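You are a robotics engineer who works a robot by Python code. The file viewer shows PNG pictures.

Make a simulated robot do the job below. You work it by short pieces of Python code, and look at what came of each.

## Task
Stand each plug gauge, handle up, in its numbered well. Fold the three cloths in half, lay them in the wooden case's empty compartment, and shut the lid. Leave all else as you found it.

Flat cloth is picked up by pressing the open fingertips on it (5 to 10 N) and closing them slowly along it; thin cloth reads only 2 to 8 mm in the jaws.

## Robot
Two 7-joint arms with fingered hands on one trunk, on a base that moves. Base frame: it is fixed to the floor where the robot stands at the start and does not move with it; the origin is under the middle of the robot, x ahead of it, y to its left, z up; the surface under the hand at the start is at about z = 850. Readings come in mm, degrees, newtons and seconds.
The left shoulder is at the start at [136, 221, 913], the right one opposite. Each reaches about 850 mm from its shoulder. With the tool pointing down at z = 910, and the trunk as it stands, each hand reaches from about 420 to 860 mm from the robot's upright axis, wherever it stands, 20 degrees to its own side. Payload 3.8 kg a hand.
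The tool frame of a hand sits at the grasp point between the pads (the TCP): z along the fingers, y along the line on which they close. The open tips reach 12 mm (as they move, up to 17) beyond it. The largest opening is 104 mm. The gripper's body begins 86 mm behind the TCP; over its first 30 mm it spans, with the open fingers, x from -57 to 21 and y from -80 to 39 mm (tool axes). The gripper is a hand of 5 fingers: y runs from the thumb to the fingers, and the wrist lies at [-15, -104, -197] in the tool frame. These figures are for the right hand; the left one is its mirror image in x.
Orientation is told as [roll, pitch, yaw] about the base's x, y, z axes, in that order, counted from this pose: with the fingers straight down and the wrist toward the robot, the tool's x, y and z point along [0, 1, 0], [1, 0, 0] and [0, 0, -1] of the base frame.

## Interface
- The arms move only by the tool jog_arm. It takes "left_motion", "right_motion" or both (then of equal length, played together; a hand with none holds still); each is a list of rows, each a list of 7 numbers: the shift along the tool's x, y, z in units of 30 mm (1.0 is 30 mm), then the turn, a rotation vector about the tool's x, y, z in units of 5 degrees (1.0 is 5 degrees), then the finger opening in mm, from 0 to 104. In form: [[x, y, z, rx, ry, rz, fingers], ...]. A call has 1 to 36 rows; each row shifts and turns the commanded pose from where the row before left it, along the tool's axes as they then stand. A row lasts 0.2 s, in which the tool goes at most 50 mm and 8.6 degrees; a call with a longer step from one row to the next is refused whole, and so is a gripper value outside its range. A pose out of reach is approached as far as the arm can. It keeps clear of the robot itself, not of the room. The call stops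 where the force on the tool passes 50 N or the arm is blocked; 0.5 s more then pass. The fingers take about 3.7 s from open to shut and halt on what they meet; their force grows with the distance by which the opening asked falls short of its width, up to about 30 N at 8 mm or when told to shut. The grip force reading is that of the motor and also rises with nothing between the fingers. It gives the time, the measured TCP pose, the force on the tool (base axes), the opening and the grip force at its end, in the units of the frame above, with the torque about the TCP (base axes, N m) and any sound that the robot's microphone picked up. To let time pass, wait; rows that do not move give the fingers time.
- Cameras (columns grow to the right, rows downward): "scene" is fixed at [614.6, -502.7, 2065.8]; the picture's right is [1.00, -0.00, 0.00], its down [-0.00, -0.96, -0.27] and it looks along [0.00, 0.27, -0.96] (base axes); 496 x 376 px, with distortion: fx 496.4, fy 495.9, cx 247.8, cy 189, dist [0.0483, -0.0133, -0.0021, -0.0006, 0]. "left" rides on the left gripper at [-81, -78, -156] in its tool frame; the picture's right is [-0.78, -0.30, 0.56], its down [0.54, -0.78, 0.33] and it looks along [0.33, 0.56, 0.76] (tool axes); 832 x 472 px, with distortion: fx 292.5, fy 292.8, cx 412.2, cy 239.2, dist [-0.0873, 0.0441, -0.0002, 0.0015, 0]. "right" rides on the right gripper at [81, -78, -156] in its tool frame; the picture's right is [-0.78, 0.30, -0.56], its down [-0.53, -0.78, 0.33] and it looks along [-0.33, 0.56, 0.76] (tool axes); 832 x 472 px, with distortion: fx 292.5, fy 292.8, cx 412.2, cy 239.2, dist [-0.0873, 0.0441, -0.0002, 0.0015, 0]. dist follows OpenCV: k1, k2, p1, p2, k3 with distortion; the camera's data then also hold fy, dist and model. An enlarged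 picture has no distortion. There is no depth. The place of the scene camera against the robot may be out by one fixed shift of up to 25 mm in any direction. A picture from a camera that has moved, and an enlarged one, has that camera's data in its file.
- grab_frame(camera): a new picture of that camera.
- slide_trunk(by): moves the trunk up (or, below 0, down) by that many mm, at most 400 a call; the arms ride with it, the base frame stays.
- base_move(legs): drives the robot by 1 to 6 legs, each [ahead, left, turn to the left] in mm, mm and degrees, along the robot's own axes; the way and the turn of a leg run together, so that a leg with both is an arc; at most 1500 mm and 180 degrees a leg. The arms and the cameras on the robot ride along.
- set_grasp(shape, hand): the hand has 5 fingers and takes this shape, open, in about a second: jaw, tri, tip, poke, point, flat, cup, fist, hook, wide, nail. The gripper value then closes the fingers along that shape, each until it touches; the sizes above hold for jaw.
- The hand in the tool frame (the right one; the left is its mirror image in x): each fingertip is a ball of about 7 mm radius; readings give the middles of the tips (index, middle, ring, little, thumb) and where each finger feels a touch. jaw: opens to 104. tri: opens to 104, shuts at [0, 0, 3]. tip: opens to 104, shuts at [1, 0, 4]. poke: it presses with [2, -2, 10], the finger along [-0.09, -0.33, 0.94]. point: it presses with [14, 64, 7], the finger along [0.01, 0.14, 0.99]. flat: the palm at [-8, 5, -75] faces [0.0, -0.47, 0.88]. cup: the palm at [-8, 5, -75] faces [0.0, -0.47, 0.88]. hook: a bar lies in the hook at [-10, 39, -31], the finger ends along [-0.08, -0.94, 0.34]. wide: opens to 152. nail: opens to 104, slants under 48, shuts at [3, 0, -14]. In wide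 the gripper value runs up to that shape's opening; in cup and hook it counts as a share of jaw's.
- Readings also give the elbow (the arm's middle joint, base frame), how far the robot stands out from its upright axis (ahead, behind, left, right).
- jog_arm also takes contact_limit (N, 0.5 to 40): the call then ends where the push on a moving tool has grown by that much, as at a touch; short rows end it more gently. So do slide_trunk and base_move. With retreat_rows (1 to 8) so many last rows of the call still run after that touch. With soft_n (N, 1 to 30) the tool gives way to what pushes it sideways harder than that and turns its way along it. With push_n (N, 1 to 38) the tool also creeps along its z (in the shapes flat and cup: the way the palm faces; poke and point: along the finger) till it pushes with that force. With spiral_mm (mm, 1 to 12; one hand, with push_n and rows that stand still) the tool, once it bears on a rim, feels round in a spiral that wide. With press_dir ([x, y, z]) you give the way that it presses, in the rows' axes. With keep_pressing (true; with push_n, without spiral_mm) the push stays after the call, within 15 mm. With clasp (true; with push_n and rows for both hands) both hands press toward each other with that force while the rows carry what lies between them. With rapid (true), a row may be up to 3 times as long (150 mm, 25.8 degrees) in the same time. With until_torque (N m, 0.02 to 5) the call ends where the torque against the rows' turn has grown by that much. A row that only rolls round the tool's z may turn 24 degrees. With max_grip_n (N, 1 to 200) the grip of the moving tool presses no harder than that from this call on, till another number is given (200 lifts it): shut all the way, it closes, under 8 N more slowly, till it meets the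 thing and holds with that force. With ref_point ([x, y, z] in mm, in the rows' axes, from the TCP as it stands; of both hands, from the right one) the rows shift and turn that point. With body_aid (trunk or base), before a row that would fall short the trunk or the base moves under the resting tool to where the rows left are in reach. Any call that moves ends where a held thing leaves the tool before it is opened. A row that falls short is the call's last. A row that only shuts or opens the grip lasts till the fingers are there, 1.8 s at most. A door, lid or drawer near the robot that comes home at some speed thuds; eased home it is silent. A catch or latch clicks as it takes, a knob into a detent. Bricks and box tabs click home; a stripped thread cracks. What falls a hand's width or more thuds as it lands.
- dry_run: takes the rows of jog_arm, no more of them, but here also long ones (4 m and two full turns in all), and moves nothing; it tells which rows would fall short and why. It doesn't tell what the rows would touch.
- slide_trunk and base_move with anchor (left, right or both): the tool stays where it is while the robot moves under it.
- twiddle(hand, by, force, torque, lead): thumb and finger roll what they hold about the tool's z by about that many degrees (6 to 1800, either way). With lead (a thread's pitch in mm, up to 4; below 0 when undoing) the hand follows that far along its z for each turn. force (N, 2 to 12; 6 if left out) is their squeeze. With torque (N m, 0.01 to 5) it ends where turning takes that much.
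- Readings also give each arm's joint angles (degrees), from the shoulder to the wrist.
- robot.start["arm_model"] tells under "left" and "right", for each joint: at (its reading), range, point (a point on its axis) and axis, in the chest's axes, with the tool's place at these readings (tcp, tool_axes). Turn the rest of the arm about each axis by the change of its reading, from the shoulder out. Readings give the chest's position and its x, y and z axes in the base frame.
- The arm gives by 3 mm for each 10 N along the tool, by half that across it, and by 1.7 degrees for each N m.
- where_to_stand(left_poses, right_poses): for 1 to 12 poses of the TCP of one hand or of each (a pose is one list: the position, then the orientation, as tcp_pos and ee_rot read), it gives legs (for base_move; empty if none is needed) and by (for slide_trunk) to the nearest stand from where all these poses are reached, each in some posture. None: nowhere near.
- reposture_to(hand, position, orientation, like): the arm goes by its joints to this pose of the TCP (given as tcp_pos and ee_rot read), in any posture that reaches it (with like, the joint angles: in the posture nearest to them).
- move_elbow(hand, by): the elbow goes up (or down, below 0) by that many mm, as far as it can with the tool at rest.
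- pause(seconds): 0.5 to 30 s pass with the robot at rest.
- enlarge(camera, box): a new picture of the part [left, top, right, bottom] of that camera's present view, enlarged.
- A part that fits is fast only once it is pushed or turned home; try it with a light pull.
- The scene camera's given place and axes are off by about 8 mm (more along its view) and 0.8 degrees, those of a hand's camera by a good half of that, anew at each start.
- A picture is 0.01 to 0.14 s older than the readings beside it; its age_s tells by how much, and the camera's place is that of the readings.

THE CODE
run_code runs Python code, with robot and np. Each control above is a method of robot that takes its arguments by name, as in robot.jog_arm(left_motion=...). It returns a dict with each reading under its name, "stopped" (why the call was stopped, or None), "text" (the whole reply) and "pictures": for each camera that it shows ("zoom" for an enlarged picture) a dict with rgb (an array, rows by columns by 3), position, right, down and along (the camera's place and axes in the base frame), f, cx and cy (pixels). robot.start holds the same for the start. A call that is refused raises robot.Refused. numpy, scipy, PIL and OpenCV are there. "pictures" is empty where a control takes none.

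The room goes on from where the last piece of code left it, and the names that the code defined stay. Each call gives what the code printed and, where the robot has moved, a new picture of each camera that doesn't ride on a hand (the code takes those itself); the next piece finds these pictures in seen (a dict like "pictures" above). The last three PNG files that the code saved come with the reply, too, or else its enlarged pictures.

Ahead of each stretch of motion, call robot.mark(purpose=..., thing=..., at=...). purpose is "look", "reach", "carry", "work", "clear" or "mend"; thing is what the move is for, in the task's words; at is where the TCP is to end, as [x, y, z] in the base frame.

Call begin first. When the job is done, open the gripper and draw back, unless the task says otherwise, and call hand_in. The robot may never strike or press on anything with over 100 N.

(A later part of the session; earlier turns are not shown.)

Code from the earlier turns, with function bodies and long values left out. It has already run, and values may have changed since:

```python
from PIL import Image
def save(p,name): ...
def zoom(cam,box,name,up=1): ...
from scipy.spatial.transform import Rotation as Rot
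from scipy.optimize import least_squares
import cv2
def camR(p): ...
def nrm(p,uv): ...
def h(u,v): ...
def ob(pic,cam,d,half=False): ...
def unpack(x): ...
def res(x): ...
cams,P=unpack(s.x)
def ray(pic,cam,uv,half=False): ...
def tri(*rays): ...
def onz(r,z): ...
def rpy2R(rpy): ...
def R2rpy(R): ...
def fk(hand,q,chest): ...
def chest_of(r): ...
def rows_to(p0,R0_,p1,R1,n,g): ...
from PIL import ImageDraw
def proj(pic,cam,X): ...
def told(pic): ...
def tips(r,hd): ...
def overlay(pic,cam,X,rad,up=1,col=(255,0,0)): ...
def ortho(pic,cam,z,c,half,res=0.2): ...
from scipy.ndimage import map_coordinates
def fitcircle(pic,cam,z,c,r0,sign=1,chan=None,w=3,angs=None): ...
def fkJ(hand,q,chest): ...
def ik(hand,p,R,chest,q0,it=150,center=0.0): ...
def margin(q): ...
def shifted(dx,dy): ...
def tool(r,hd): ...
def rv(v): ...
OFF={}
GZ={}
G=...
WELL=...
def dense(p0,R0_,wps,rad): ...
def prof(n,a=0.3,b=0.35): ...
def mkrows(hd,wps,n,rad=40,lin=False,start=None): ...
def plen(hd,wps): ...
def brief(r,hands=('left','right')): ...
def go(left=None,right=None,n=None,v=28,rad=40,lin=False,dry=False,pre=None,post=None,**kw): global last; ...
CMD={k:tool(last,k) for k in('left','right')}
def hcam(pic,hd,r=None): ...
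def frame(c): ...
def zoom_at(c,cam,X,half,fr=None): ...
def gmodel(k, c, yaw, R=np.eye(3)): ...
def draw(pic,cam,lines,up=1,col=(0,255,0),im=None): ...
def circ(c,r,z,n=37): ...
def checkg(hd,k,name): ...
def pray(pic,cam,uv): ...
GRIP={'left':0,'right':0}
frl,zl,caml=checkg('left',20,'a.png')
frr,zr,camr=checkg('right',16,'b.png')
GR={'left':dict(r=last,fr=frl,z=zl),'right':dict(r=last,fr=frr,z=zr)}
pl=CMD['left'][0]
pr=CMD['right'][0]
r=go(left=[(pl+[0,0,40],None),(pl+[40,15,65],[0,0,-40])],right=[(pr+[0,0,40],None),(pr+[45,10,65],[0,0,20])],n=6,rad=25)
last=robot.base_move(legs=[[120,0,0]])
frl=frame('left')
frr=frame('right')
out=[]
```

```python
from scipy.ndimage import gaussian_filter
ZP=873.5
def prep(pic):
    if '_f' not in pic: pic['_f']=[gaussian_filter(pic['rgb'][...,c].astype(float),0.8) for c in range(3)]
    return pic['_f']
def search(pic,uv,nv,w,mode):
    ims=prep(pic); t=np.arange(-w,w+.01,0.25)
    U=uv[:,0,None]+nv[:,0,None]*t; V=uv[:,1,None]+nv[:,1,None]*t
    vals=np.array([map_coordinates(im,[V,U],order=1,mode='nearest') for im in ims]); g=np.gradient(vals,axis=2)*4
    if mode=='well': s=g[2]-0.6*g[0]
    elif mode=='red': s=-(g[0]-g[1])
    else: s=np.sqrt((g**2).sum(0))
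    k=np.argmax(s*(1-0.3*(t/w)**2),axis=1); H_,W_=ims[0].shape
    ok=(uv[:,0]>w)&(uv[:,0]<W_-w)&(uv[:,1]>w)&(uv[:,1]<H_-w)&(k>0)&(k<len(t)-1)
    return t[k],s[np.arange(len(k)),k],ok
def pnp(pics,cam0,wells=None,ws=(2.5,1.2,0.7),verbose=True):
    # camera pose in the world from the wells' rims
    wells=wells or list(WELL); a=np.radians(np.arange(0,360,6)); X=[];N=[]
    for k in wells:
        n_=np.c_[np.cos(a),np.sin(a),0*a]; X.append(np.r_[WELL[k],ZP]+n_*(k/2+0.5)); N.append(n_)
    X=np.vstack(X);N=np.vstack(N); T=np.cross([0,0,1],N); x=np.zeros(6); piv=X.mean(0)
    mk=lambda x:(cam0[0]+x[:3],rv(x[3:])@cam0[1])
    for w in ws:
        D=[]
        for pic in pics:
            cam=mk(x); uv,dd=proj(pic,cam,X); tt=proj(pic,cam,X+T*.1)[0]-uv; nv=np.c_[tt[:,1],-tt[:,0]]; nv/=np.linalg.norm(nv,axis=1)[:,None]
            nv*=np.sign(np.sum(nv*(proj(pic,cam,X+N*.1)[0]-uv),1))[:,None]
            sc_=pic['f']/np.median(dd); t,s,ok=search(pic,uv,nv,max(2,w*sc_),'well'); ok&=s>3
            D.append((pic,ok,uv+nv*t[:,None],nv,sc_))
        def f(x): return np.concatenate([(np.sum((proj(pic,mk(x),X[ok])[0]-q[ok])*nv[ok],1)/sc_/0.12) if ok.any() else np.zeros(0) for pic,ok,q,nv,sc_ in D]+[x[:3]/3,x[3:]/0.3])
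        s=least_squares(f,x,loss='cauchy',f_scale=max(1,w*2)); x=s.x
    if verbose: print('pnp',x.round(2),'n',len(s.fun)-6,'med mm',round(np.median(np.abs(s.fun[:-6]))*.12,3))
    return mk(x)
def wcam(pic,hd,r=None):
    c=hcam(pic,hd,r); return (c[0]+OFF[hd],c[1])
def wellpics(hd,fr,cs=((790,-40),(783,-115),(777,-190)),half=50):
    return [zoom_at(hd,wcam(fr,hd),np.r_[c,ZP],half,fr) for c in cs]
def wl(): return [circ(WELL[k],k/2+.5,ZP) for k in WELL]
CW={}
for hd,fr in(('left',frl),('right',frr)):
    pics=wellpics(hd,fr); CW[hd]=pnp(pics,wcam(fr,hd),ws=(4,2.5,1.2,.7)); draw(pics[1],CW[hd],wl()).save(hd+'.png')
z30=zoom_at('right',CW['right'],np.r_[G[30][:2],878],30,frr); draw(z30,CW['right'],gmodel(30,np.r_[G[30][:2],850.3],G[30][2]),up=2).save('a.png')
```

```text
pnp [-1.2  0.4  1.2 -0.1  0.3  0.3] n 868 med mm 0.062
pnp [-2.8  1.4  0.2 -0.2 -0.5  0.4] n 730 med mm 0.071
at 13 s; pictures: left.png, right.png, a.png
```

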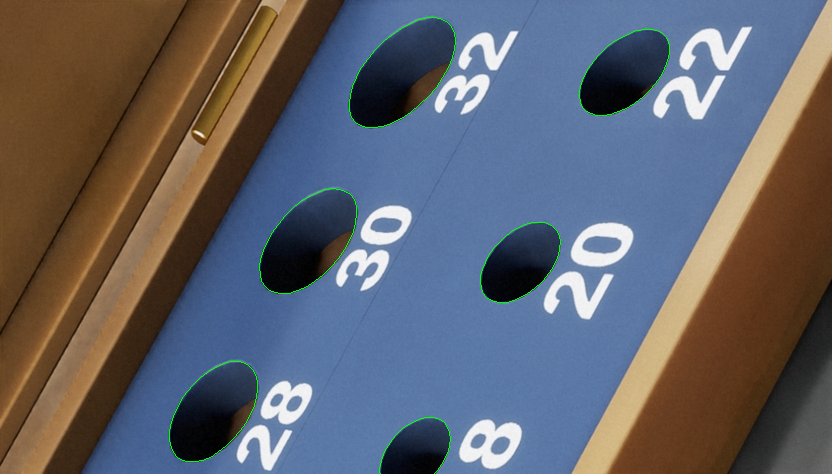

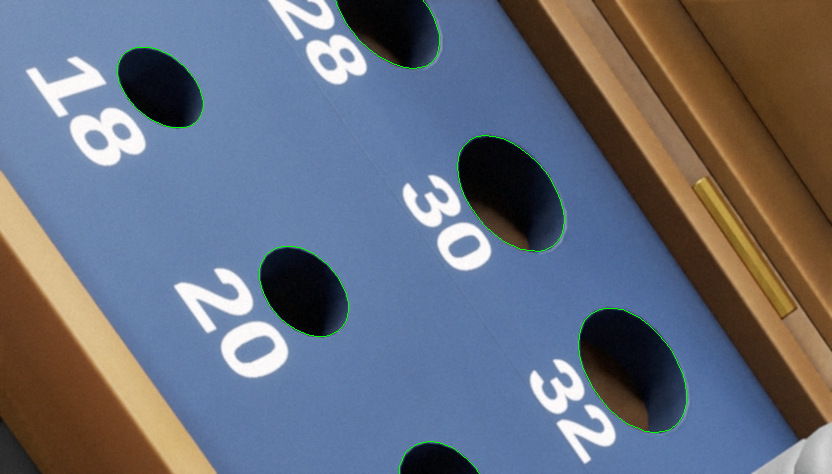

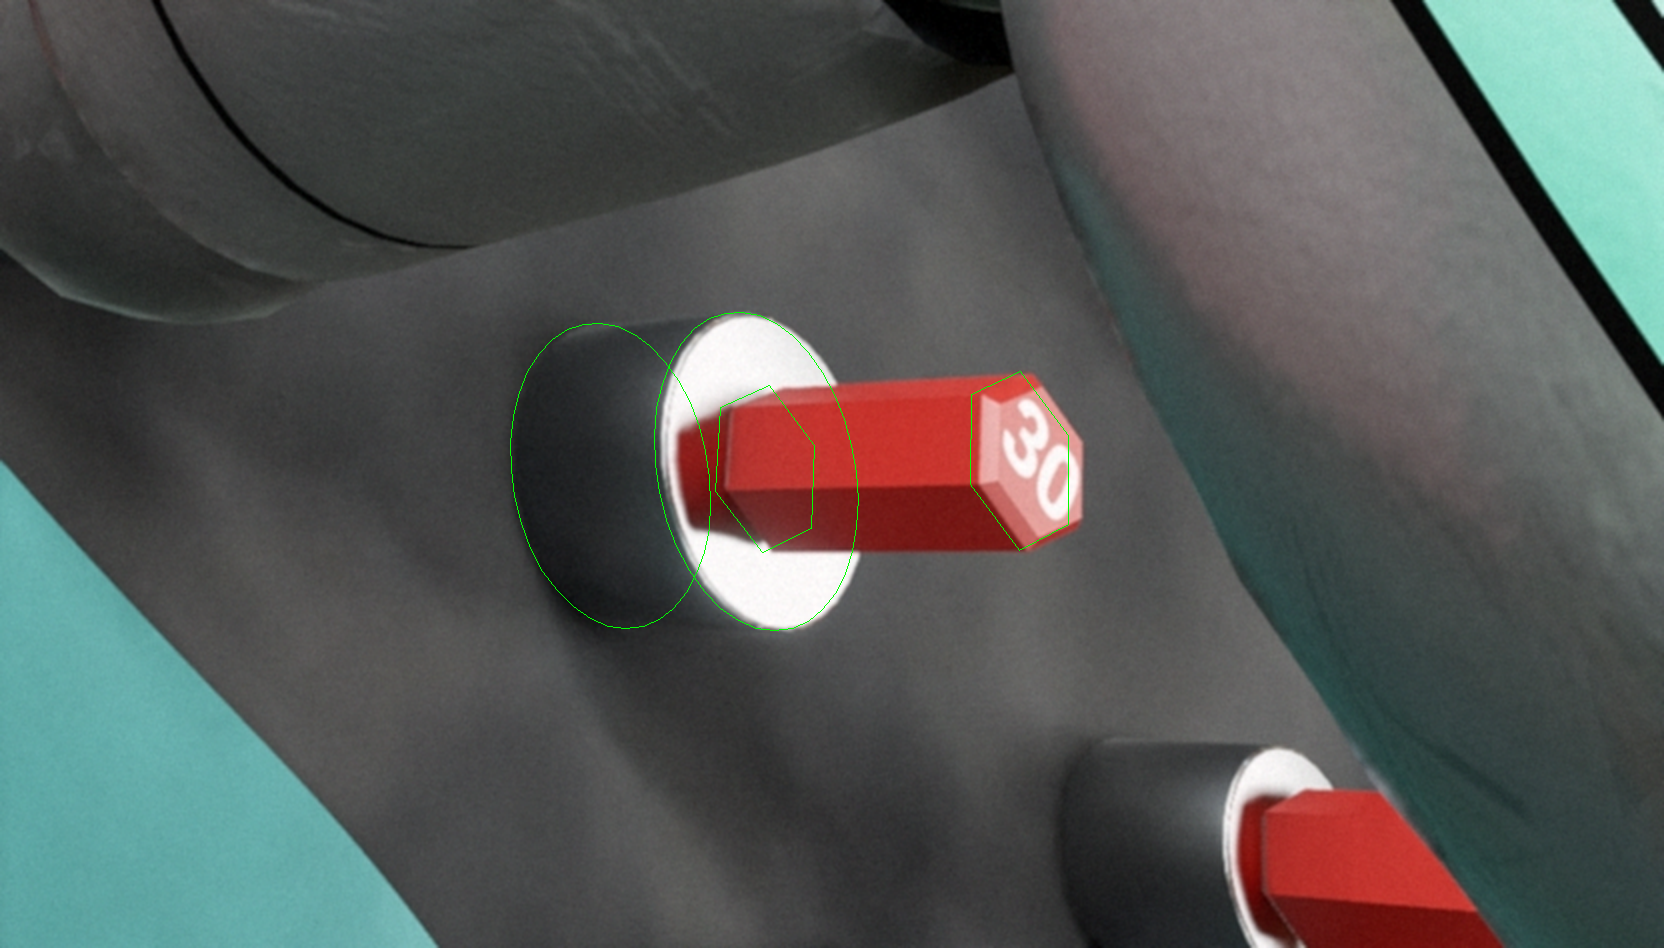

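```python
GP=dict(Hb=20.5,zb=0.8,Hl=21.8,Ho=52.8,Ht=54.0,ci=1.1)
def gR(x): return rv([x[3],x[4],0])@rv([0,0,x[5]])
def gedges(k,x,campos,gp=None,vis=True,ref=None):
    gp=gp or GP; R=gR(x); c=R.T@(campos-x[:3]) if ref is None else ref; r=k/2; X=[];T=[];K=[]
    a=np.radians(np.arange(0,360,6)); n_=np.c_[np.cos(a),np.sin(a),0*a]; t_=np.cross([0,0,1],n_)
    X.append(n_*(r-.25)+[0,0,gp['Hb']]);T.append(t_);K+=[0]*len(a)
    m=(n_@c-r)/np.linalg.norm(c[:2])>0.05; X.append(n_[m]*r+[0,0,gp['zb']]);T.append(t_[m]);K+=[1]*m.sum()
    az=np.arctan2(c[1],c[0]);da=np.arccos(min(1,r/np.linalg.norm(c[:2])))
    for s_ in(-1,1):
        zz=np.linspace(2,18,10); X.append(np.c_[np.full(10,r*np.cos(az+s_*da)),np.full(10,r*np.sin(az+s_*da)),zz]);T.append(np.tile([0,0,1.],(10,1)));K+=[2]*10
    b=np.radians(30+60*np.arange(6)); V=np.c_[np.cos(b),np.sin(b),0*b]/np.cos(np.pi/6); fn=[(V[i]+V[(i+1)%6])/2 for i in range(6)]; ff=[f@c-7>3 for f in fn]
    u=np.linspace(.15,.85,6)[:,None]
    for i in range(6):
        A,B=V[i],V[(i+1)%6]; e=(A*(1-u)+B*u); tt=np.tile((B-A)/np.linalg.norm(B-A),(6,1))
        if ff[i] or ff[i-1]:
            zz=np.linspace(24,51,14); X.append(A*7+np.c_[0*zz,0*zz,zz]);T.append(np.tile([0,0,1.],(14,1)));K+=[3]*14
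        cham=(fn[i]+[0,0,1])@(c-[0,0,53])/np.linalg.norm(c-[0,0,53])>0.25
        if cham: X.append(e*7+[0,0,gp['Ho']]);T.append(tt);K+=[4]*6
        X.append(e*(7-gp['ci'])+[0,0,gp['Ht']]);T.append(tt);K+=[5]*6
        if ff[i]: X.append(e*7+[0,0,gp['Hl']]);T.append(tt);K+=[6]*6
    X=np.vstack(X);T=np.vstack(T);K=np.array(K); ok=np.ones(len(X),bool)
    if vis:
        d=c-X
        for z_ in np.arange(21,54.1,1.5):
            q=X+d*((z_-X[:,2])/d[:,2])[:,None]; ok&=~((K<=2)&(np.linalg.norm(q[:,:2],axis=1)<8.6))
    return X@R.T+x[:3],T@R.T,K,ok,c
def occl(X,campos,caps):
    o=np.zeros(len(X),bool); d=campos-X; d/=np.linalg.norm(d,axis=1)[:,None]
    for A,B,rad in caps:
        for u in np.linspace(0,1,6):
            S_=A*(1-u)+B*u; t=np.sum((S_-X)*d,1); o|=(t>0)&(np.linalg.norm(S_-X-d*t[:,None],axis=1)<rad)
    return o
def capsules(hd,r,shift):
    p,R=tool(r,hd); T=np.array(r[hd+'_fingertips']); w=lambda v:p+R@v+shift; sx=1 if hd=='right' else -1
    th=T[4]; return [(w(th),w(th+[0,-16,-10]),9.5),(w(th+[0,-16,-10]),w(np.array([0,-42,-50])),13)]+[(w(T[i]),w(T[i]+[0,16,-12]),8) for i in(0,1)]
def fitg(k,x0,views,prior=(3,3,3,4,4,15),xp=None,ws=(2.5,1.2,.6,.35),free=(),verbose=True):
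    x=np.array(x0,float); xp=x.copy() if xp is None else np.array(xp,float); gp=dict(GP); y=np.r_[x,[gp[f] for f in free]]
    for w in ws:
        D=[]
        for pic,cam,caps in views:
            X,T,K,ok,c=gedges(k,y[:6],cam[0],gp); ok&=~occl(X,cam[0],caps)
            uv,dd=proj(pic,cam,X); tt=proj(pic,cam,X+T*.1)[0]-uv; nv=np.c_[tt[:,1],-tt[:,0]]; nv/=np.linalg.norm(nv,axis=1)[:,None]
            sc_=pic['f']/np.median(dd); t,s,o2=search(pic,uv,nv,max(1.5,w*sc_),'any'); ok&=o2&(s>2.0)
            if w>1: ok&=(K!=5)
            D.append((pic,cam,c,ok,uv+nv*t[:,None],nv,sc_,np.clip(s/8,.3,1),K))
        def f(y):
            g=dict(gp);g.update(zip(free,y[6:])); out=[]
            for pic,cam,c,ok,q,nv,sc_,wt,K in D:
                X=gedges(k,y[:6],cam[0],g,False,c)[0]; out.append((np.sum((proj(pic,cam,X)[0]-q)*nv,1)*wt)[ok]/sc_/max(0.15,0.6/sc_))
            e=np.concatenate(out); sc2=max(1,w*3); e=np.sign(e)*sc2*np.sqrt(np.log1p((e/sc2)**2))
            return np.r_[e,2*(y[:6]-xp)/np.array(prior),(y[6:]-np.array([GP[f_] for f_ in free]))/1.0]
        s=least_squares(f,y,diff_step=None,x_scale=1.0); y=s.x; gp.update(zip(free,y[6:]))
    sd=2*np.sqrt(np.diag(np.linalg.inv(s.jac.T@s.jac)))
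    if verbose: print('gauge',k,y.round(2).tolist(),'sd',sd.round(2).tolist(),'n',[int(d[3].sum()) for d in D],'med',round(np.median(np.abs(s.fun[:-len(y)])),2))
    return y
def drawg(k,x,view,up=1,extra=None):
    pic,cam,caps=view; X,T,K,ok,c=gedges(k,x[:6],cam[0]); ok&=~occl(X,cam[0],caps)
    im=draw(pic,cam,extra or [],up,(255,255,0)); d=ImageDraw.Draw(im)
    for u,v in (proj(pic,cam,X[ok])[0]+.5)*up-.5: d.ellipse([u-1,v-1,u+1,v+1],fill=(0,255,0))
    return im
x0=[G[30][0],G[30][1],849.5,0,0,G[30][2]]
v30=[(z30,CW['right'],[]),(GZ[30],cams['S'],[])]
y=fitg(30,x0,v30,prior=(1,1,.01,.01,.01,5),free=('Hb','zb','Hl','Ho','Ht','ci'),ws=(1,.6,.4))
z18=zoom_at('right',CW['right'],np.r_[G[18][:2],878],30,frr)
y=fitg(18,[G[18][0],G[18][1],849.5,0,0,G[18][2]],[(z18,CW['right'],[]),(GZ[18],cams['S'],[])],prior=(1,1,.01,.01,.01,5),free=('Hb','zb','Hl','Ho','Ht','ci'),ws=(1,.6,.4))
def held(hd,k,cam,fr,x0=None,r=None):
    r=r or last; p,R=tool(r,hd); sh=cam[0]-hcam(fr,hd,r)[0]
    z=zoom_at(hd,hcam(fr,hd,r),p+R@[0,0,17],27,fr); return (z,cam,capsules(hd,r,sh)),sh
ims=[];XG={}
for hd,k,fr in(('left',20,frl),('right',16,frr)):
    view,sh=held(hd,k,hcam(fr,hd),fr); p,R=tool(last,hd); pg,Rg=tool(GR[hd]['r'],hd)
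    c=p+R@Rg.T@(np.r_[G[k][:2],849.5]-OFF[hd]-pg); x0=np.r_[c,0,0,G[k][2]+R2rpy(R)[2]-R2rpy(Rg)[2]]; print(x0)
    y=fitg(k,x0,[view],prior=(3,3,3,4,4,15),ws=(3,2,1.2,.6,.35)); XG[hd]=y; ims.append(np.array(drawg(k,y,view)))
Image.fromarray(np.vstack(ims)).save('c.png')
```

```text
gauge 30 [688.07, -361.15, 849.5, -0.0, -0.0, -4.35, 21.38, 0.22, 22.86, 53.53, 54.89, 1.02] sd [0.03, 0.04, 0.01, 0.01, 0.01, 0.38, 0.12, 0.16, 0.15, 0.11, 0.08, 0.05] n [224, 244] med 0.39
gauge 18 [666.88, -421.26, 849.5, -0.0, -0.0, -7.08, 21.02, 0.6, 21.65, 53.39, 54.78, 1.07] sd [0.03, 0.05, 0.01, 0.01, 0.01, 0.42, 0.1, 0.14, 0.14, 0.1, 0.09, 0.05] n [211, 206] med 0.36
[587.3  90.2 915.3   0.    0.  -10.3]
gauge 20 [588.98, 94.79, 914.99, 3.92, 1.78, 19.29] sd [0.47, 0.11, 1.01, 0.15, 0.37, 1.71] n [121] med 0.59
[ 605.  -202.4  913.9    0.     0.   -10.3]
gauge 16 [604.35, -205.38, 914.79, -1.96, -0.91, -41.36] sd [0.46, 0.22, 0.99, 0.16, 0.29, 1.02] n [127] med 0.53
at 13 s; pictures: c.png
```

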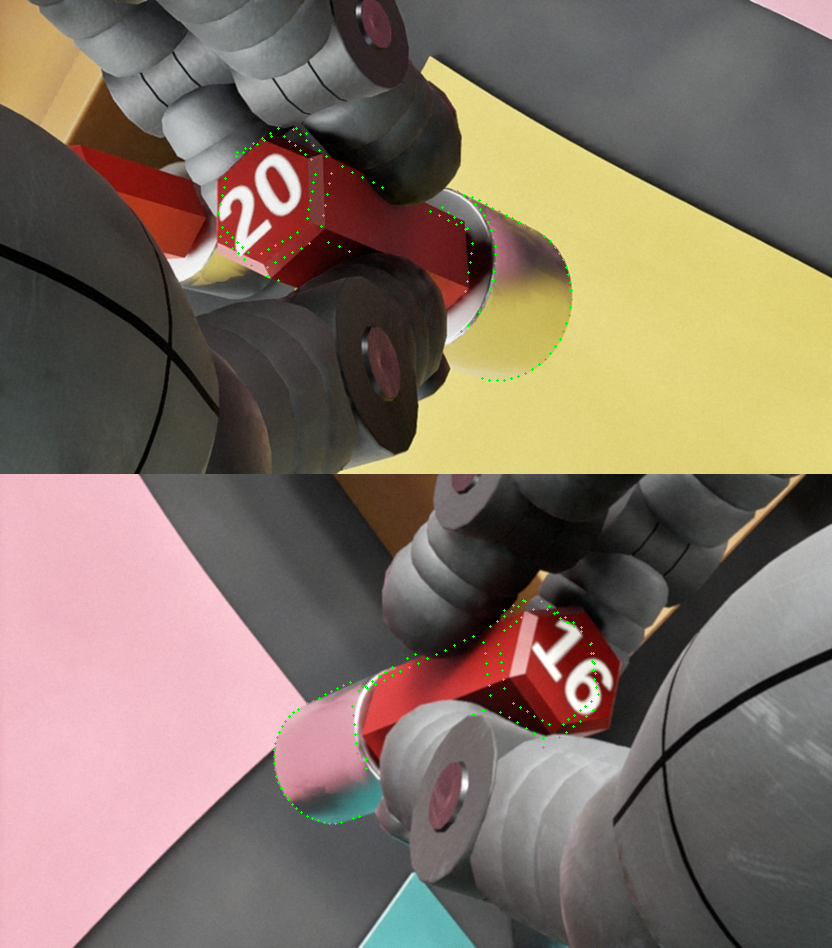

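```python
GP=dict(Hb=20.05,zb=0.2,Hl=21.2,Ho=52.7,Ht=54.0,ci=1.1); ZT=850.4
def gradims(pic,sig):
    key='_g%.1f'%sig
    if key not in pic:
        rgb=np.sqrt(pic['rgb'].astype(np.float32))*16
        gx=np.dstack([cv2.Sobel(cv2.GaussianBlur(rgb[...,c],(0,0),1.2),cv2.CV_32F,1,0)/8 for c in range(3)]);gy=np.dstack([cv2.Sobel(cv2.GaussianBlur(rgb[...,c],(0,0),1.2),cv2.CV_32F,0,1)/8 for c in range(3)])
        a=(gx*gx).sum(2);b=(gx*gy).sum(2);c=(gy*gy).sum(2); m=np.sqrt(a+c); w=np.minimum(m/5,1)**2/(a+c+1e-6)
        pic[key]=[cv2.GaussianBlur(t*w,(0,0),sig) for t in(a-c,2*b,(a+c))]
    return pic[key]
def coarse(k,x0,views,prior=(2.5,2.5,1,3,3,8),seed=0):
    rng=np.random.default_rng(seed); x0=np.array(x0,float); prior=np.array(prior,float); V=[]
    for pic,cam,caps in views:
        X,T,K,ok,c=gedges(k,x0,cam[0]); ok&=~occl(X,cam[0],caps); R=gR(x0); V.append((pic,cam,(X[ok]-x0[:3])@R,T[ok]@R))
    def score(Y,sigmm):
        Rs=(Rot.from_rotvec(np.radians(np.c_[Y[:,3:5],np.zeros(len(Y))]))*Rot.from_rotvec(np.radians(np.c_[np.zeros((len(Y),2)),Y[:,5]]))).as_matrix(); tot=0
        for pic,cam,X,T in V:
            A=np.einsum('nij,pj->npi',Rs,X)+Y[:,None,:3]; B=A+np.einsum('nij,pj->npi',Rs,T)*.1
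            uv,dd=proj(pic,cam,A.reshape(-1,3)); t=proj(pic,cam,B.reshape(-1,3))[0]-uv; th=2*np.arctan2(-t[:,0],t[:,1])
            g=gradims(pic,round(max(.7,sigmm*pic['f']/np.linalg.norm(x0[:3]-cam[0])),1)); v=[map_coordinates(im,[uv[:,1],uv[:,0]],order=1) for im in g]
            tot=tot+(v[0]*np.cos(th)+v[1]*np.sin(th)).reshape(len(Y),-1).mean(1)
        return tot*(1-0.01*(((Y-x0)/prior)**2).sum(1))
    def jig(Y,s):
        d=rng.normal(size=Y.shape)*s; d[:,0]-=np.radians(d[:,4])*30; d[:,1]+=np.radians(d[:,3])*30; return Y+d
    Y=jig(np.tile(x0,(2500,1)),prior)
    for sig,sc_,keep in((.7,.35,150),(.5,.22,80),(.35,.14,40),(.25,.08,20),(.2,.05,10)):
        s=score(Y,sig); E=Y[np.argsort(-s)[:keep]]; Y=np.vstack([E,jig(E[rng.integers(0,keep,1200)],np.array([2,2,1.5,3,3,8])*sc_)])
    s=score(Y,.2); return Y[np.argmax(s)],s.max()
def solveg(k,x0,views,prior=(2.5,2.5,1,3,3,8)):
    y,s=coarse(k,x0,views,prior); return fitg(k,y,views,prior=(3,3,prior[2],5,5,15),xp=x0,ws=(.5,.35,.3))
import time
ims=[];XG={}
for hd,k,fr in(('left',20,frl),('right',16,frr)):
    t=time.time()
    view,sh=held(hd,k,hcam(fr,hd),fr); p,R=tool(last,hd); pg,Rg=tool(GR[hd]['r'],hd)
    c=p+R@Rg.T@(np.r_[G[k][:2],ZT]-OFF[hd]-pg); x0=np.r_[c,0,0,G[k][2]+R2rpy(R)[2]-R2rpy(Rg)[2]]; print(x0)
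    y=solveg(k,x0,[view],prior=(2.5,2.5,1.5,3,3,8)); XG[hd]=y; ims.append(np.array(drawg(k,y,view))); print(time.time()-t)
Image.fromarray(np.vstack(ims)).save('c.png')
```

```text
[587.3  90.2 916.2   0.    0.  -10.3]
gauge 20 [588.86, 94.64, 915.86, 3.0, 1.4, -26.69] sd [0.31, 0.08, 0.62, 0.11, 0.22, 0.69] n [143] med 0.17
1.9716541767120361
[ 605.  -202.4  914.8    0.     0.   -10.3]
gauge 16 [604.57, -205.36, 914.44, 0.62, 1.83, -5.19] sd [0.31, 0.15, 0.64, 0.13, 0.2, 0.76] n [132] med 0.22
1.3515045642852783
at 13 s; pictures: c.png
```

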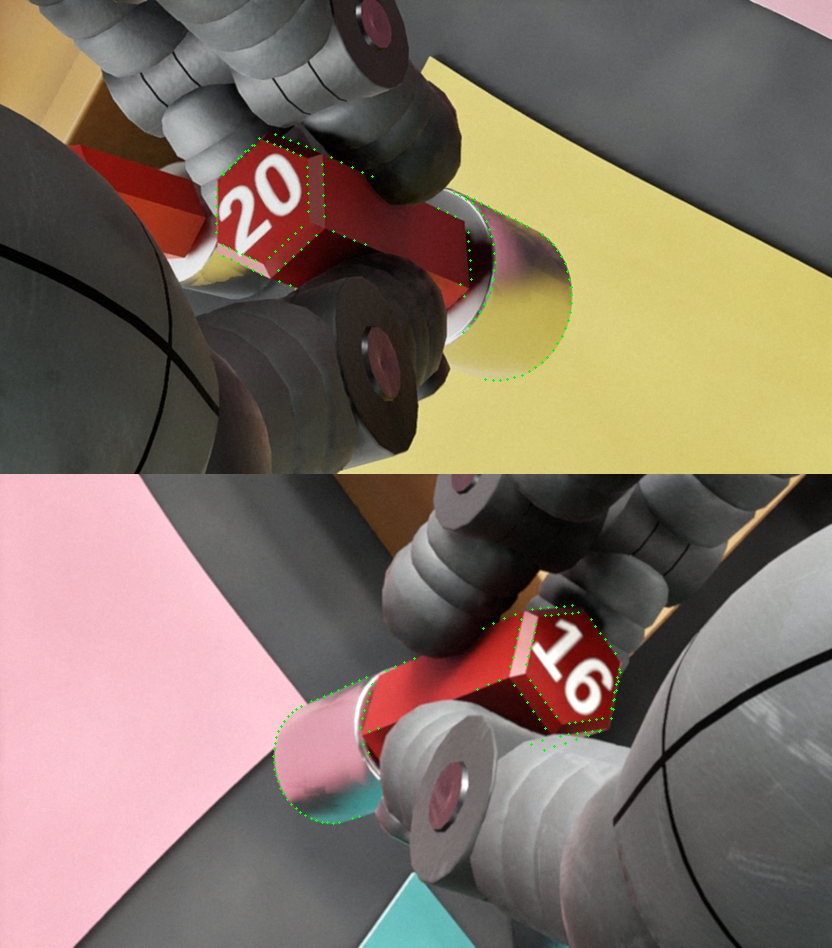

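```python
def t2w(camT,camW):
    R=camW[1]@camT[1].T; return R,camW[0]-R@camT[0]
TW={hd:t2w(hcam(fr,hd),CW[hd]) for hd,fr in(('left',frl),('right',frr))}
def W(hd,X): return TW[hd][0]@X+TW[hd][1]
def Tl(hd,X): return TW[hd][0].T@(np.array(X,float)-TW[hd][1])
INH={}
def set_inhand(hd,x,r=None):   # x in the told frame
    p,R=tool(r or last,hd); INH[hd]=(R.T@(x[:3]-p),R.T@gR(x))
def pose_for(hd,Xw,yaw):
    c,Rg=INH[hd]; R=rpy2R([0,0,yaw]); a=R@Rg[:,2]; up=TW[hd][0].T@[0,0,1]; w=np.cross(a,up); R=Rot.from_rotvec(w/np.linalg.norm(w)*np.arcsin(np.linalg.norm(w))).as_matrix()@R
    return Tl(hd,Xw)-R@c,R
for hd in XG: set_inhand(hd,XG[hd]); print(hd,W(hd,tool(last,hd)[0])-tool(last,hd)[0],INH[hd][0])
CMD={k:tool(last,k) for k in('left','right')}
p,R=pose_for('right',np.r_[WELL[16],ZP+5],15); print(p,R2rpy(R))
wps=[(p+[-8,-10,30],R),(p,None)]
go(right=wps,dry=True)
robot.mark(purpose='carry',thing='plug gauge 16',at=p.tolist())
r=go(right=wps,rad=30)
```

```text
left [ 2.   1.6 -0.9] [ 4.7 -2.  44.9]
right [-1.9  3.7  1.2] [-3.3 -0.3 45.6]
[756.8  -9.6 922.2] [-0.5 -1.4 15. ]
['every row is in reach']
t 16.4 stopped: None {'left_touch': [[-4.7, 0.6, 3.3], [7.9, 5.6, 2.9], None, None, [4.0, -7.5, 3.1]], 'right_touch': [[4.0, 2.9, 3.9], [-7.9, 5.6, 3.7], None, None, [-2.6, -7.8, 2.9]]}
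  right [756.6, -9.7, 923.0] [-0.6, -1.3, 15.0] F [-0.5, 0.2, -0.6] w 7.0 gf 9.9 elb [528.0, -315.1, 968.0] q [126, 24, -67, 90, 68, -92, 47]
  # right joints allow a turn about the tool's z of: [100.0, -110.0]
   right told-target [-0.2 -0.1  0.8]
at 16 s; pictures: scene
```

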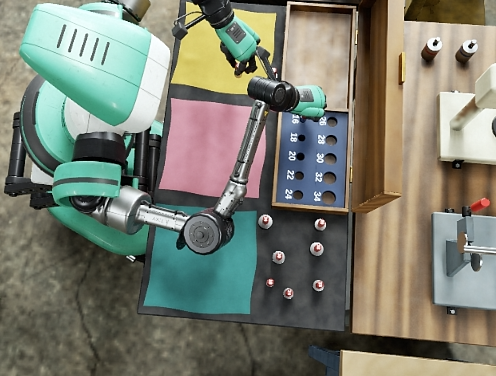

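```python
FILLED=set()
def locate(hd,fr=None,ws=(2.5,1.2,.7),skip=()):
    fr=fr or frame(hd); cT=hcam(fr,hd); c0=(W(hd,cT[0]),TW[hd][0]@cT[1])
    pics=[zoom_at(hd,c0,np.r_[c,ZP],50,fr) for c in((790,-40),(783,-115),(777,-190))]
    cam=pnp(pics,c0,wells=[k for k in WELL if k not in skip],ws=ws); TW[hd]=t2w(cT,cam); return fr,cam,pics
def wpose(hd):
    p,R=tool(last,hd); c,Rg=INH[hd]; Rw=TW[hd][0]@R@Rg; a=Rw[:,2]; tl=np.degrees([-a[1],a[0]]); yaw=np.degrees(np.arctan2(*(rv([tl[0],tl[1],0]).T@Rw)[[1,0],0]))
    return np.r_[W(hd,p+R@c),tl,yaw]
def measure(hd,k,other=None,scene=False,prior=(2,2,1.5,2,2,6)):
    fr,cam,pics=locate(hd,skip=[k]); x0=wpose(hd); p=tool(last,hd)[0]; caps=capsules(hd,last,W(hd,p)-p); print('expected',x0)
    views=[(zoom_at(hd,cam,x0[:3]+[0,0,24],28,fr),cam,caps)]
    if other:
        fo,co,_=locate(other,skip=[k]); views.append((zoom_at(other,co,x0[:3]+[0,0,24],32,fo),co,caps))
    if scene: views.append((zoom_at('scene',cams['S'],x0[:3]+[0,0,15],30),cams['S'],caps))
    if len(views)>1: solveg(k,x0,views[:1],prior)
    y=solveg(k,x0,views,prior)
    ims=[np.array(drawg(k,y,v,extra=wl()).resize((832,474))) if v[0]['rgb'].shape[1]!=832 else np.array(drawg(k,y,v,extra=wl())) for v in views]
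    Image.fromarray(np.vstack(ims)).save('m.png')
    R=TW[hd][0].T@gR(y); pt,Rt=tool(last,hd); INH[hd]=(Rt.T@(Tl(hd,y[:3])-pt),Rt.T@R)
    print('bottom - well',(y[:3]-np.r_[WELL[k],ZP]).round(2),'tilt',y[3:5].round(2)); return y
y=measure('right',16,other='left')
```

```text
pnp [ 1.7  0.  -0.9  0.1  0.2  0.1] n 580 med mm 0.078
expected [756.9  -8.3 878.1  -0.    0.2  -9.5]
pnp [ 0.6  0.  -0.1  0.   0.1  0. ] n 735 med mm 0.072
gauge 16 [756.63, -8.62, 877.49, 0.37, 0.93, -5.63] sd [0.32, 0.19, 0.64, 0.14, 0.2, 0.69] n [127] med 0.18
gauge 16 [756.84, -8.81, 876.99, 0.4, 1.09, -5.86] sd [0.12, 0.07, 0.13, 0.09, 0.11, 0.58] n [124, 130] med 0.3
bottom - well [ 0.8 -0.3  3.5] tilt [0.4 1.1]
at 16 s; pictures: m.png
```

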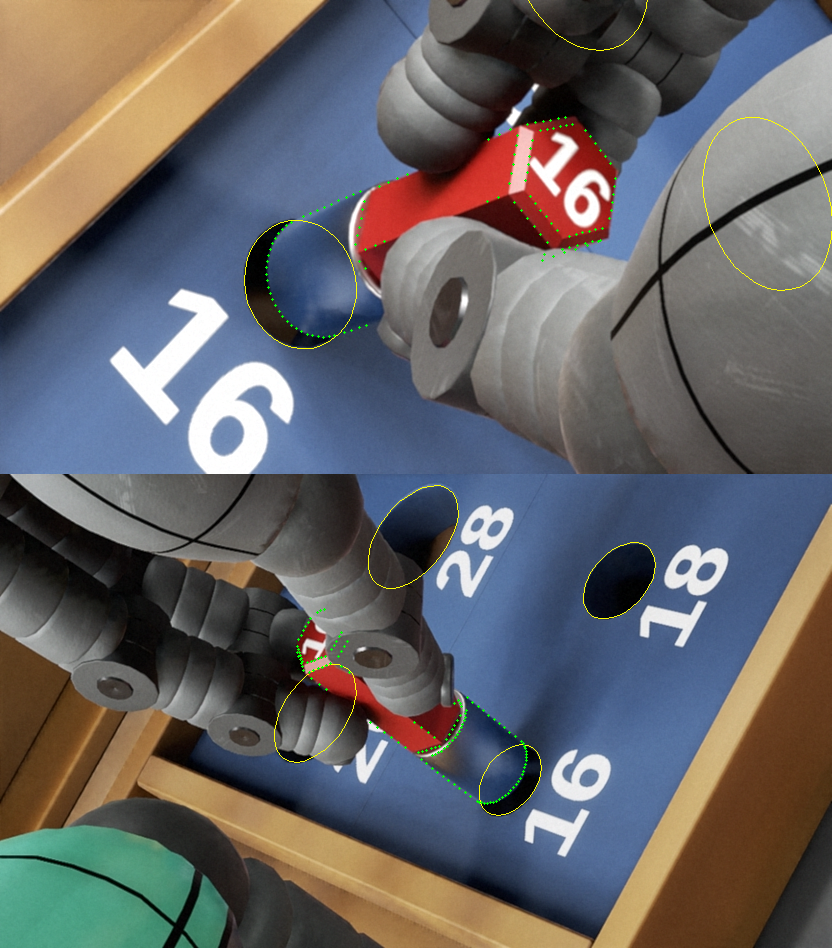

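```python
def insert(hd,k,y,zs,limit=4):
    global last
    p0,R0_=CMD[hd]; pt,Rt=tool(last,hd); c=INH[hd][0]
    dR=rv([-y[3],-y[4],0]); b0=p0+R0_@c; d=np.r_[np.array(WELL[k])-y[:2],0]; R1=dR@R0_
    rows=[];pc,Rc=p0,R0_
    for z in zs:
        p=b0+d+[0,0,z-y[2]]-R1@c
        rows.append([float(v) for v in list(Rc.T@(p-pc)/30)+list(np.degrees(Rot.from_matrix(Rc.T@R1).as_rotvec())/5)+[GRIP[hd]]]); pc,Rc=p,R1
    robot.mark(purpose='carry',thing='plug gauge %d'%k,at=pc.tolist())
    r=robot.jog_arm(**{hd+'_motion':rows},contact_limit=limit); last=r; CMD[hd]=tool(r,hd) if r['stopped'] else (pc,Rc)
    brief(r,(hd,)); print('bottom now',wpose(hd)); return r
r=insert('right',16,y,[876.3,875,873.2,871.2,868,864.5,861.5,859.5,858,856.5,855.2])
def look(hd,k,other=None,name='m.png'):
    ims=[]
    for c in [hd]+([other] if other else []):
        fr=frame(c); cT=hcam(fr,c); cam=(W(c,cT[0]),TW[c][0]@cT[1]); z=zoom_at(c,cam,np.r_[WELL[k],885],35,fr); ims.append(np.array(draw(z,cam,[circ(WELL[k],k/2+.5,ZP)],col=(255,255,0))))
    Image.fromarray(np.vstack(ims)).save(name)
look('right',16,'left')
```

```text
t 19.4 stopped: stopped in row 11 (right hand): the force on the tool changed by as much as was asked; the commanded pose now lies on the row's line, as far along as the tool got {'left_touch': [[-4.6, 1.2, 4.2], [8.3, 5.0, 2.8], None, None, [3.5, -7.5, 2.9]], 'right_touch': [[4.4, 2.9, 3.6], [-8.1, 5.2, 2.4], None, None, [-2.0, -7.4, 2.9]]}
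  right [754.5, -9.1, 904.7] [-0.9, -2.2, 15.0] F [-0.3, 0.0, 0.1] w 7.5 gf 10.1 elb [527.1, -321.1, 957.2] q [123, 25, -68, 94, 66, -91, 49]
  # right joints allow a turn about the tool's z of: [100.0, -110.0]
  # stopped in row 11 (right hand): the force on the tool changed by as much as was asked; the commanded pose now lies on the row's line, as far along as the tool got
bottom now [755.8  -8.3 858.7   0.4   0.2  -5.9]
at 19 s; pictures: scene, m.png
```

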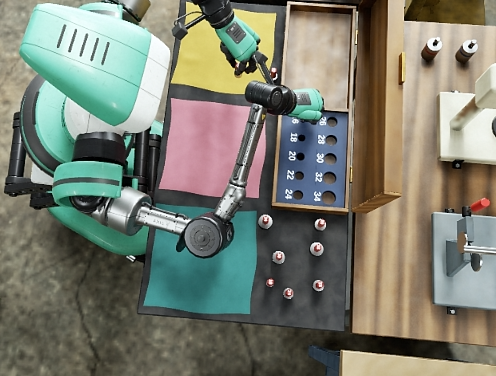

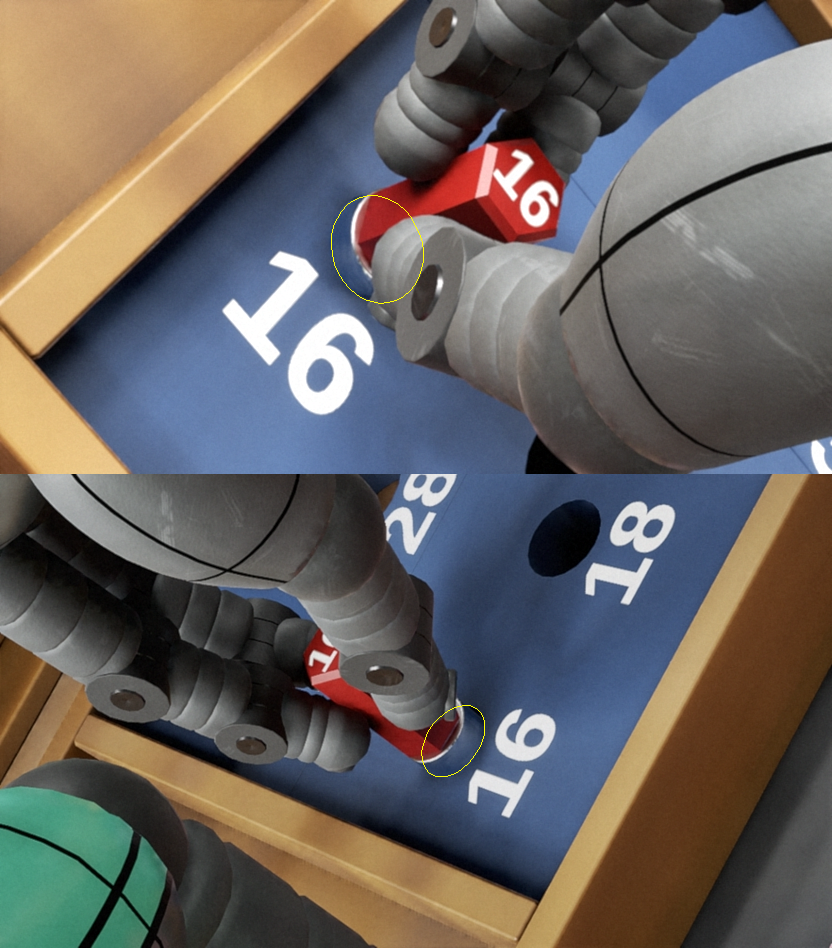

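```python
def go(left=None,right=None,n=None,v=30,rad=40,lin=False,dry=False,pre=None,post=None,span=None,quiet=False,**kw):
    global last
    H={k:w for k,w in(('left',left),('right',right)) if w is not None}; span=span or {}
    if n is None: n=int(min(35,max(3,np.ceil(max(plen(k,w) for k,w in H.items())/v)+1)))
    args={};M={}
    for k,w in H.items():
        a,b=span.get(k,(0,n)); M[k]=mkrows(k,w,b-a,rad,lin); g0=GRIP[k]; rows=[]
        if pre is not None: g0=pre.get(k,g0); rows=[[0]*6+[g0]]
        args[k+'_motion']=rows+[[0]*6+[g0]]*a+M[k][0]+[[0]*6+[M[k][2]]]*(n-b+(post or 0))
    if dry:
        t=robot.dry_run(**args)['text']; print('n',n,[l for l in t.split('\n') if 'fingertips' not in l]); return 'short' not in t
    r=robot.jog_arm(**args,**kw); last=r
    for k in H:
        GRIP[k]=M[k][2]; CMD[k]=M[k][1][-1]
        if r['stopped'] or np.linalg.norm(CMD[k][0]-r[k+'_tcp_pos'])>6 or 'push_n' in kw or 'soft_n' in kw: CMD[k]=tool(r,k)
    brief(r,tuple(H))
    for k in H: print('  ',k,'told-target',np.array(r[k+'_tcp_pos'])-M[k][1][-1][0])
    return r
def brief(r,hands=('left','right')):
    print('t',r.get('clock'),'stopped:',r['stopped'])
    for hd in hands: print(' ',hd,r[hd+'_tcp_pos'],r[hd+'_ee_rot'],'F',r[hd+'_contact_force'],'w',r[hd+'_width'],'gf',r[hd+'_finger_force'],'elb',r[hd+'_elbow'],'q',np.round(r[hd+'_joint angles']).astype(int).tolist(),'touch',[int(t is not None) for t in r.get(hd+'_touch',[])])
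    known=('clock','left_','right_','trunk travel','robot x','stands out','chest ','left joints allow','right joints allow','stopped in')
    for l in r['text'].split('\n'):
        if not l.startswith(known): print('  #',l)
def grasp_pose(hd,k,yaw,c=None):
    R=rpy2R([0,0,yaw]); c=Tl(hd,np.r_[G[k][:2],ZT]) if c is None else c
    return c-R@np.array([-1 if hd=='right' else 1,1,45.5]),R
# lid geometry from the stored views
print('lid top right inner',tri(ray('s2','S',(814,366),1),pray(frr,CW['right'],(643,129))))
FILLED={16}
pg,Rg=grasp_pose('right',18,23); p0=CMD['right'][0]
wr=[(p0+[0,0,42],None,36),(pg+[0,15,50],Rg),(pg,None)]
ph,Rh=pose_for('left',np.r_[WELL[20],ZP+5],-35)
wlf=[(ph+[-25,25,42],Rh),(ph+[0,0,25],None),(ph,None)]
kw=dict(left=wlf,right=wr,n=20,span={'left':(7,20)},pre={'right':26})
if go(dry=True,**kw):
    robot.mark(purpose='carry',thing='plug gauge 20 (right hand on to gauge 18)',at=ph.tolist()); go(**kw)
```

```text
lid top right inner (array([ 894.5, -255.2, 1068.9]), [0.2, 0.2])
n 20 ['every row is in reach']
t 24.9 stopped: None
  left [740.5, -113.4, 926.1] [-1.2, -3.0, -35.2] F [0.0, -0.1, -0.7] w 6.4 gf 9.9 elb [527.0, 253.9, 1018.1] q [136, 12, -81, 79, 85, -73, 36] touch [1, 1, 0, 0, 1]
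  right [662.7, -424.4, 895.2] [-0.4, 0.1, 22.8] F [-0.5, 0.1, 0.0] w 37.4 gf 0.2 elb [289.1, -511.8, 928.7] q [106, 88, -50, 100, 101, -83, -9] touch []
   left told-target [-0.8 -0.   0.8]
   right told-target [-1.5  0.2  0.3]
at 25 s; pictures: scene
```

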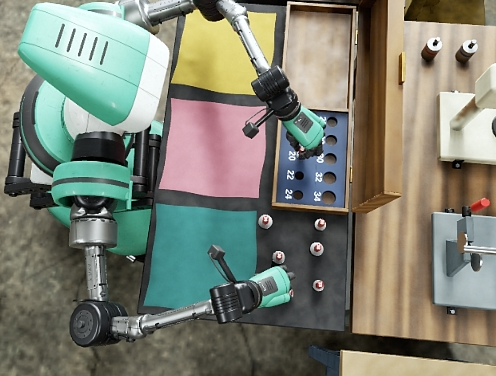

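```python
def see_g(hd,k,name='g.png'):
    fr=frame(hd); cam=hcam(fr,hd); x0=np.r_[Tl(hd,np.r_[G[k][:2],ZT]),0,0,G[k][2]]; caps=capsules(hd,last,np.zeros(3))
    view=(zoom_at(hd,cam,x0[:3]+[0,0,26],32,fr),cam,caps)
    y,s=coarse(k,x0,[view],(2.5,2.5,1.5,.3,.3,2)); y=fitg(k,y,[view],prior=(3,3,2,.4,.4,3),xp=x0,ws=(.5,.35,.3))
    drawg(k,y,view).save(name); p,R=tool(last,hd); print('gauge in tool',R.T@(y[:3]-p),'vs expected',y[:3]-x0[:3]); return y
yg=see_g('right',18)
y=measure('left',20,scene=True)
```

```text
gauge 18 [666.43, -424.5, 849.35, 0.2, 0.12, -7.54] sd [0.27, 0.12, 0.52, 0.11, 0.19, 0.46] n [213] med 0.24
gauge in tool [-1.2  3.5 45.8] vs expected [ 1.   0.7 -0. ]
pnp [-0.7 -0.8 -1.4  0.1 -0.2 -0. ] n 437 med mm 0.072
expected [ 746.1 -108.3  878.4    0.2   -0.1  -21.5]
gauge 20 [746.78, -109.86, 878.41, -1.81, -0.7, -22.2] sd [0.31, 0.09, 0.61, 0.12, 0.21, 0.69] n [143] med 0.19
gauge 20 [746.58, -109.85, 878.84, -1.77, -0.81, -22.0] sd [0.09, 0.08, 0.13, 0.1, 0.11, 0.6] n [145, 134] med 0.35
bottom - well [-0.8 -1.7  5.3] tilt [-1.8 -0.8]
at 25 s; pictures: g.png, m.png
```

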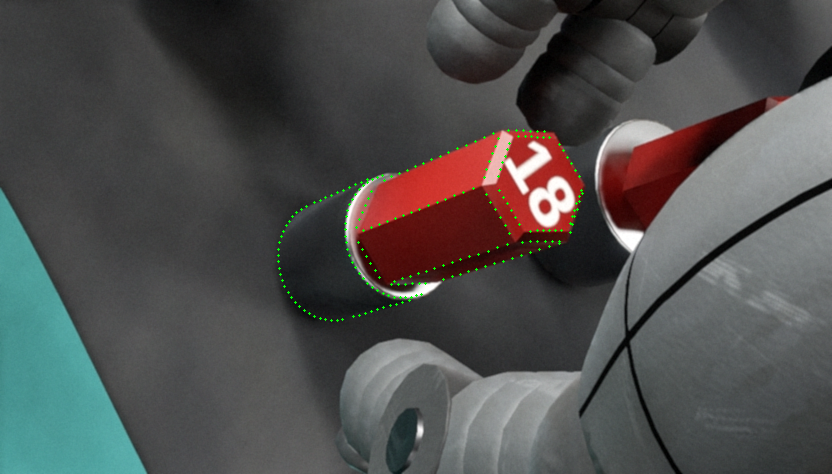

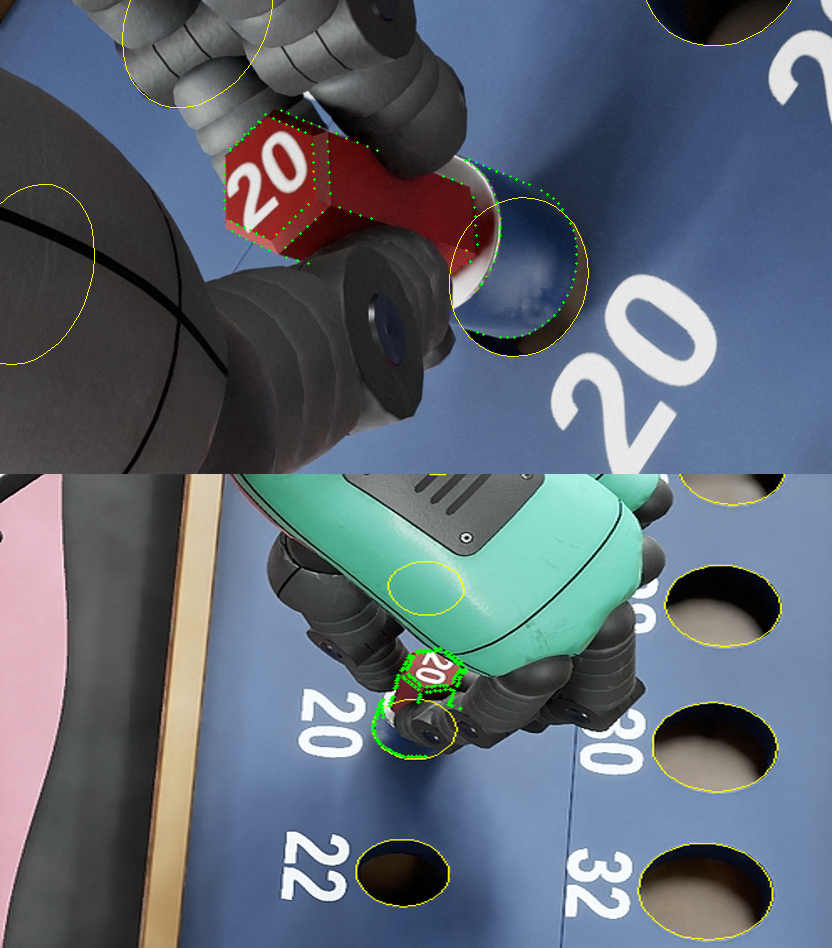

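```python
def close_rows(hd,yg,n=None):
    p,R=tool(last,hd); d=R.T@(yg[:3]-p)-np.array([-1 if hd=='right' else 1,0.7,45.5]); d[2]=np.clip(d[2],-2,2)
    rows=[[float(v) for v in d/30]+[0,0,0,0]]; CMD[hd]=(CMD[hd][0]+CMD[hd][1]@d,CMD[hd][1]); GRIP[hd]=0
    return rows+[[0]*7]*((n or 2)-1)
def insert(hd,k,y,limit=4,other=None):
    global last
    zs=[max(y[2]-1.5,875.8),874.8,873,870.5,866.5,862.5,859.8,858.3,857.2]
    if y[2]>878.5: zs=[y[2]-1]+[876.3]+zs[1:]
    p0,R0_=CMD[hd]; c=INH[hd][0]
    dR=rv([-y[3],-y[4],0]); b0=p0+R0_@c; d=np.r_[np.array(WELL[k])-y[:2],0]; R1=dR@R0_
    rows=[];pc,Rc=p0,R0_
    for z in zs:
        p=b0+d+[0,0,z-y[2]]-R1@c
        rows.append([float(v) for v in list(Rc.T@(p-pc)/30)+list(np.degrees(Rot.from_matrix(Rc.T@R1).as_rotvec())/5)+[GRIP[hd]]]); pc,Rc=p,R1
    robot.mark(purpose='carry',thing='plug gauge %d'%k,at=pc.tolist())
    a={hd+'_motion':rows}
    if other: a[other[0]+'_motion']=close_rows(other[0],other[1],len(rows))
    r=robot.jog_arm(**a,contact_limit=limit); last=r; CMD[hd]=tool(r,hd) if r['stopped'] else (pc,Rc)
    brief(r,(hd,)+((other[0],) if other else ())); w=wpose(hd); print('bottom now',w); return w[2]<860.5
ok=insert('left',20,y,other=('right',yg)); look('left',20)
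```

```text
t 27.6 stopped: stopped in row 10 (left hand): the force on the tool changed by as much as was asked; the commanded pose now lies on the row's line, as far along as the tool got
  left [742.6, -113.7, 907.2] [-0.3, -1.6, -35.3] F [-0.1, 0.1, 0.0] w 5.6 gf 9.7 elb [529.0, 252.0, 1015.0] q [136, 12, -83, 79, 85, -72, 36] touch [1, 1, 0, 0, 1]
  right [666.1, -423.8, 895.1] [-0.4, 0.1, 22.8] F [-0.3, 0.3, 0.3] w 3.0 gf 8.9 elb [293.0, -512.1, 927.2] q [106, 88, -49, 99, 100, -84, -9] touch [1, 1, 0, 0, 1]
bottom now [ 747.5 -108.8  859.8   -0.2   -0.2  -22.1]
at 28 s; pictures: scene, m.png
```

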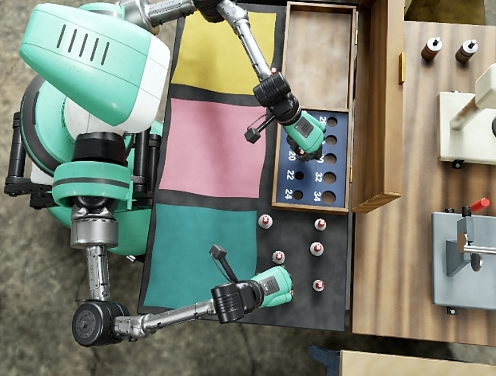

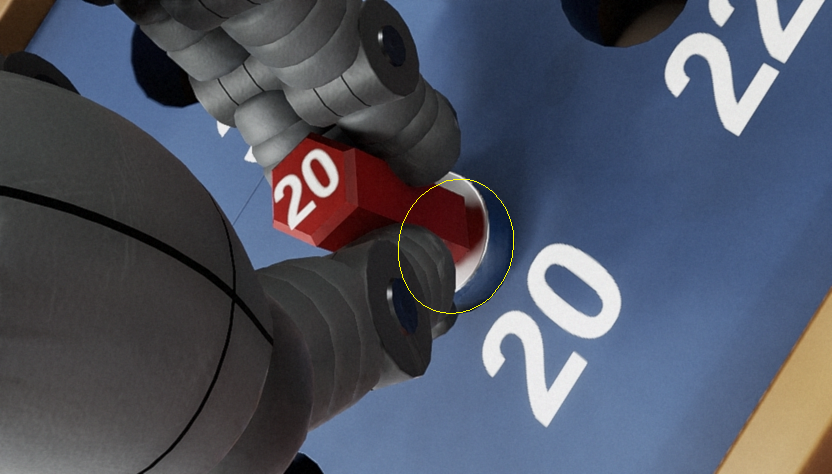

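```python
def see_held(hd,k,x0,name='g.png',prior=(2.5,2.5,1,3,3,12)):
    fr=frame(hd); cam=hcam(fr,hd); caps=capsules(hd,last,np.zeros(3))
    view=(zoom_at(hd,cam,x0[:3]+[0,0,26],30,fr),cam,caps)
    y=solveg(k,x0,[view],prior); drawg(k,y,view).save(name); set_inhand(hd,y); print('in tool',INH[hd][0],last[hd+'_fingertips'],last[hd+'_touch']); return y
yh=see_held('right',18,yg)
```

```text
gauge 18 [665.5, -425.69, 850.09, -7.77, 2.74, -11.75] sd [0.26, 0.13, 0.55, 0.11, 0.22, 0.57] n [174] med 0.18
in tool [-1.2 -1.2 45. ] [[8.9, 11.6, 5.0], [-9.1, 0.0, 2.3], [-24.4, -7.2, -62.7], [-36.1, -6.8, -68.1], [-1.5, -10.2, 1.9]] [[7.0, 6.6, 4.0], [-3.5, 0.5, 1.1], None, None, [0.4, -5.2, 2.9]]
at 28 s; pictures: g.png
```

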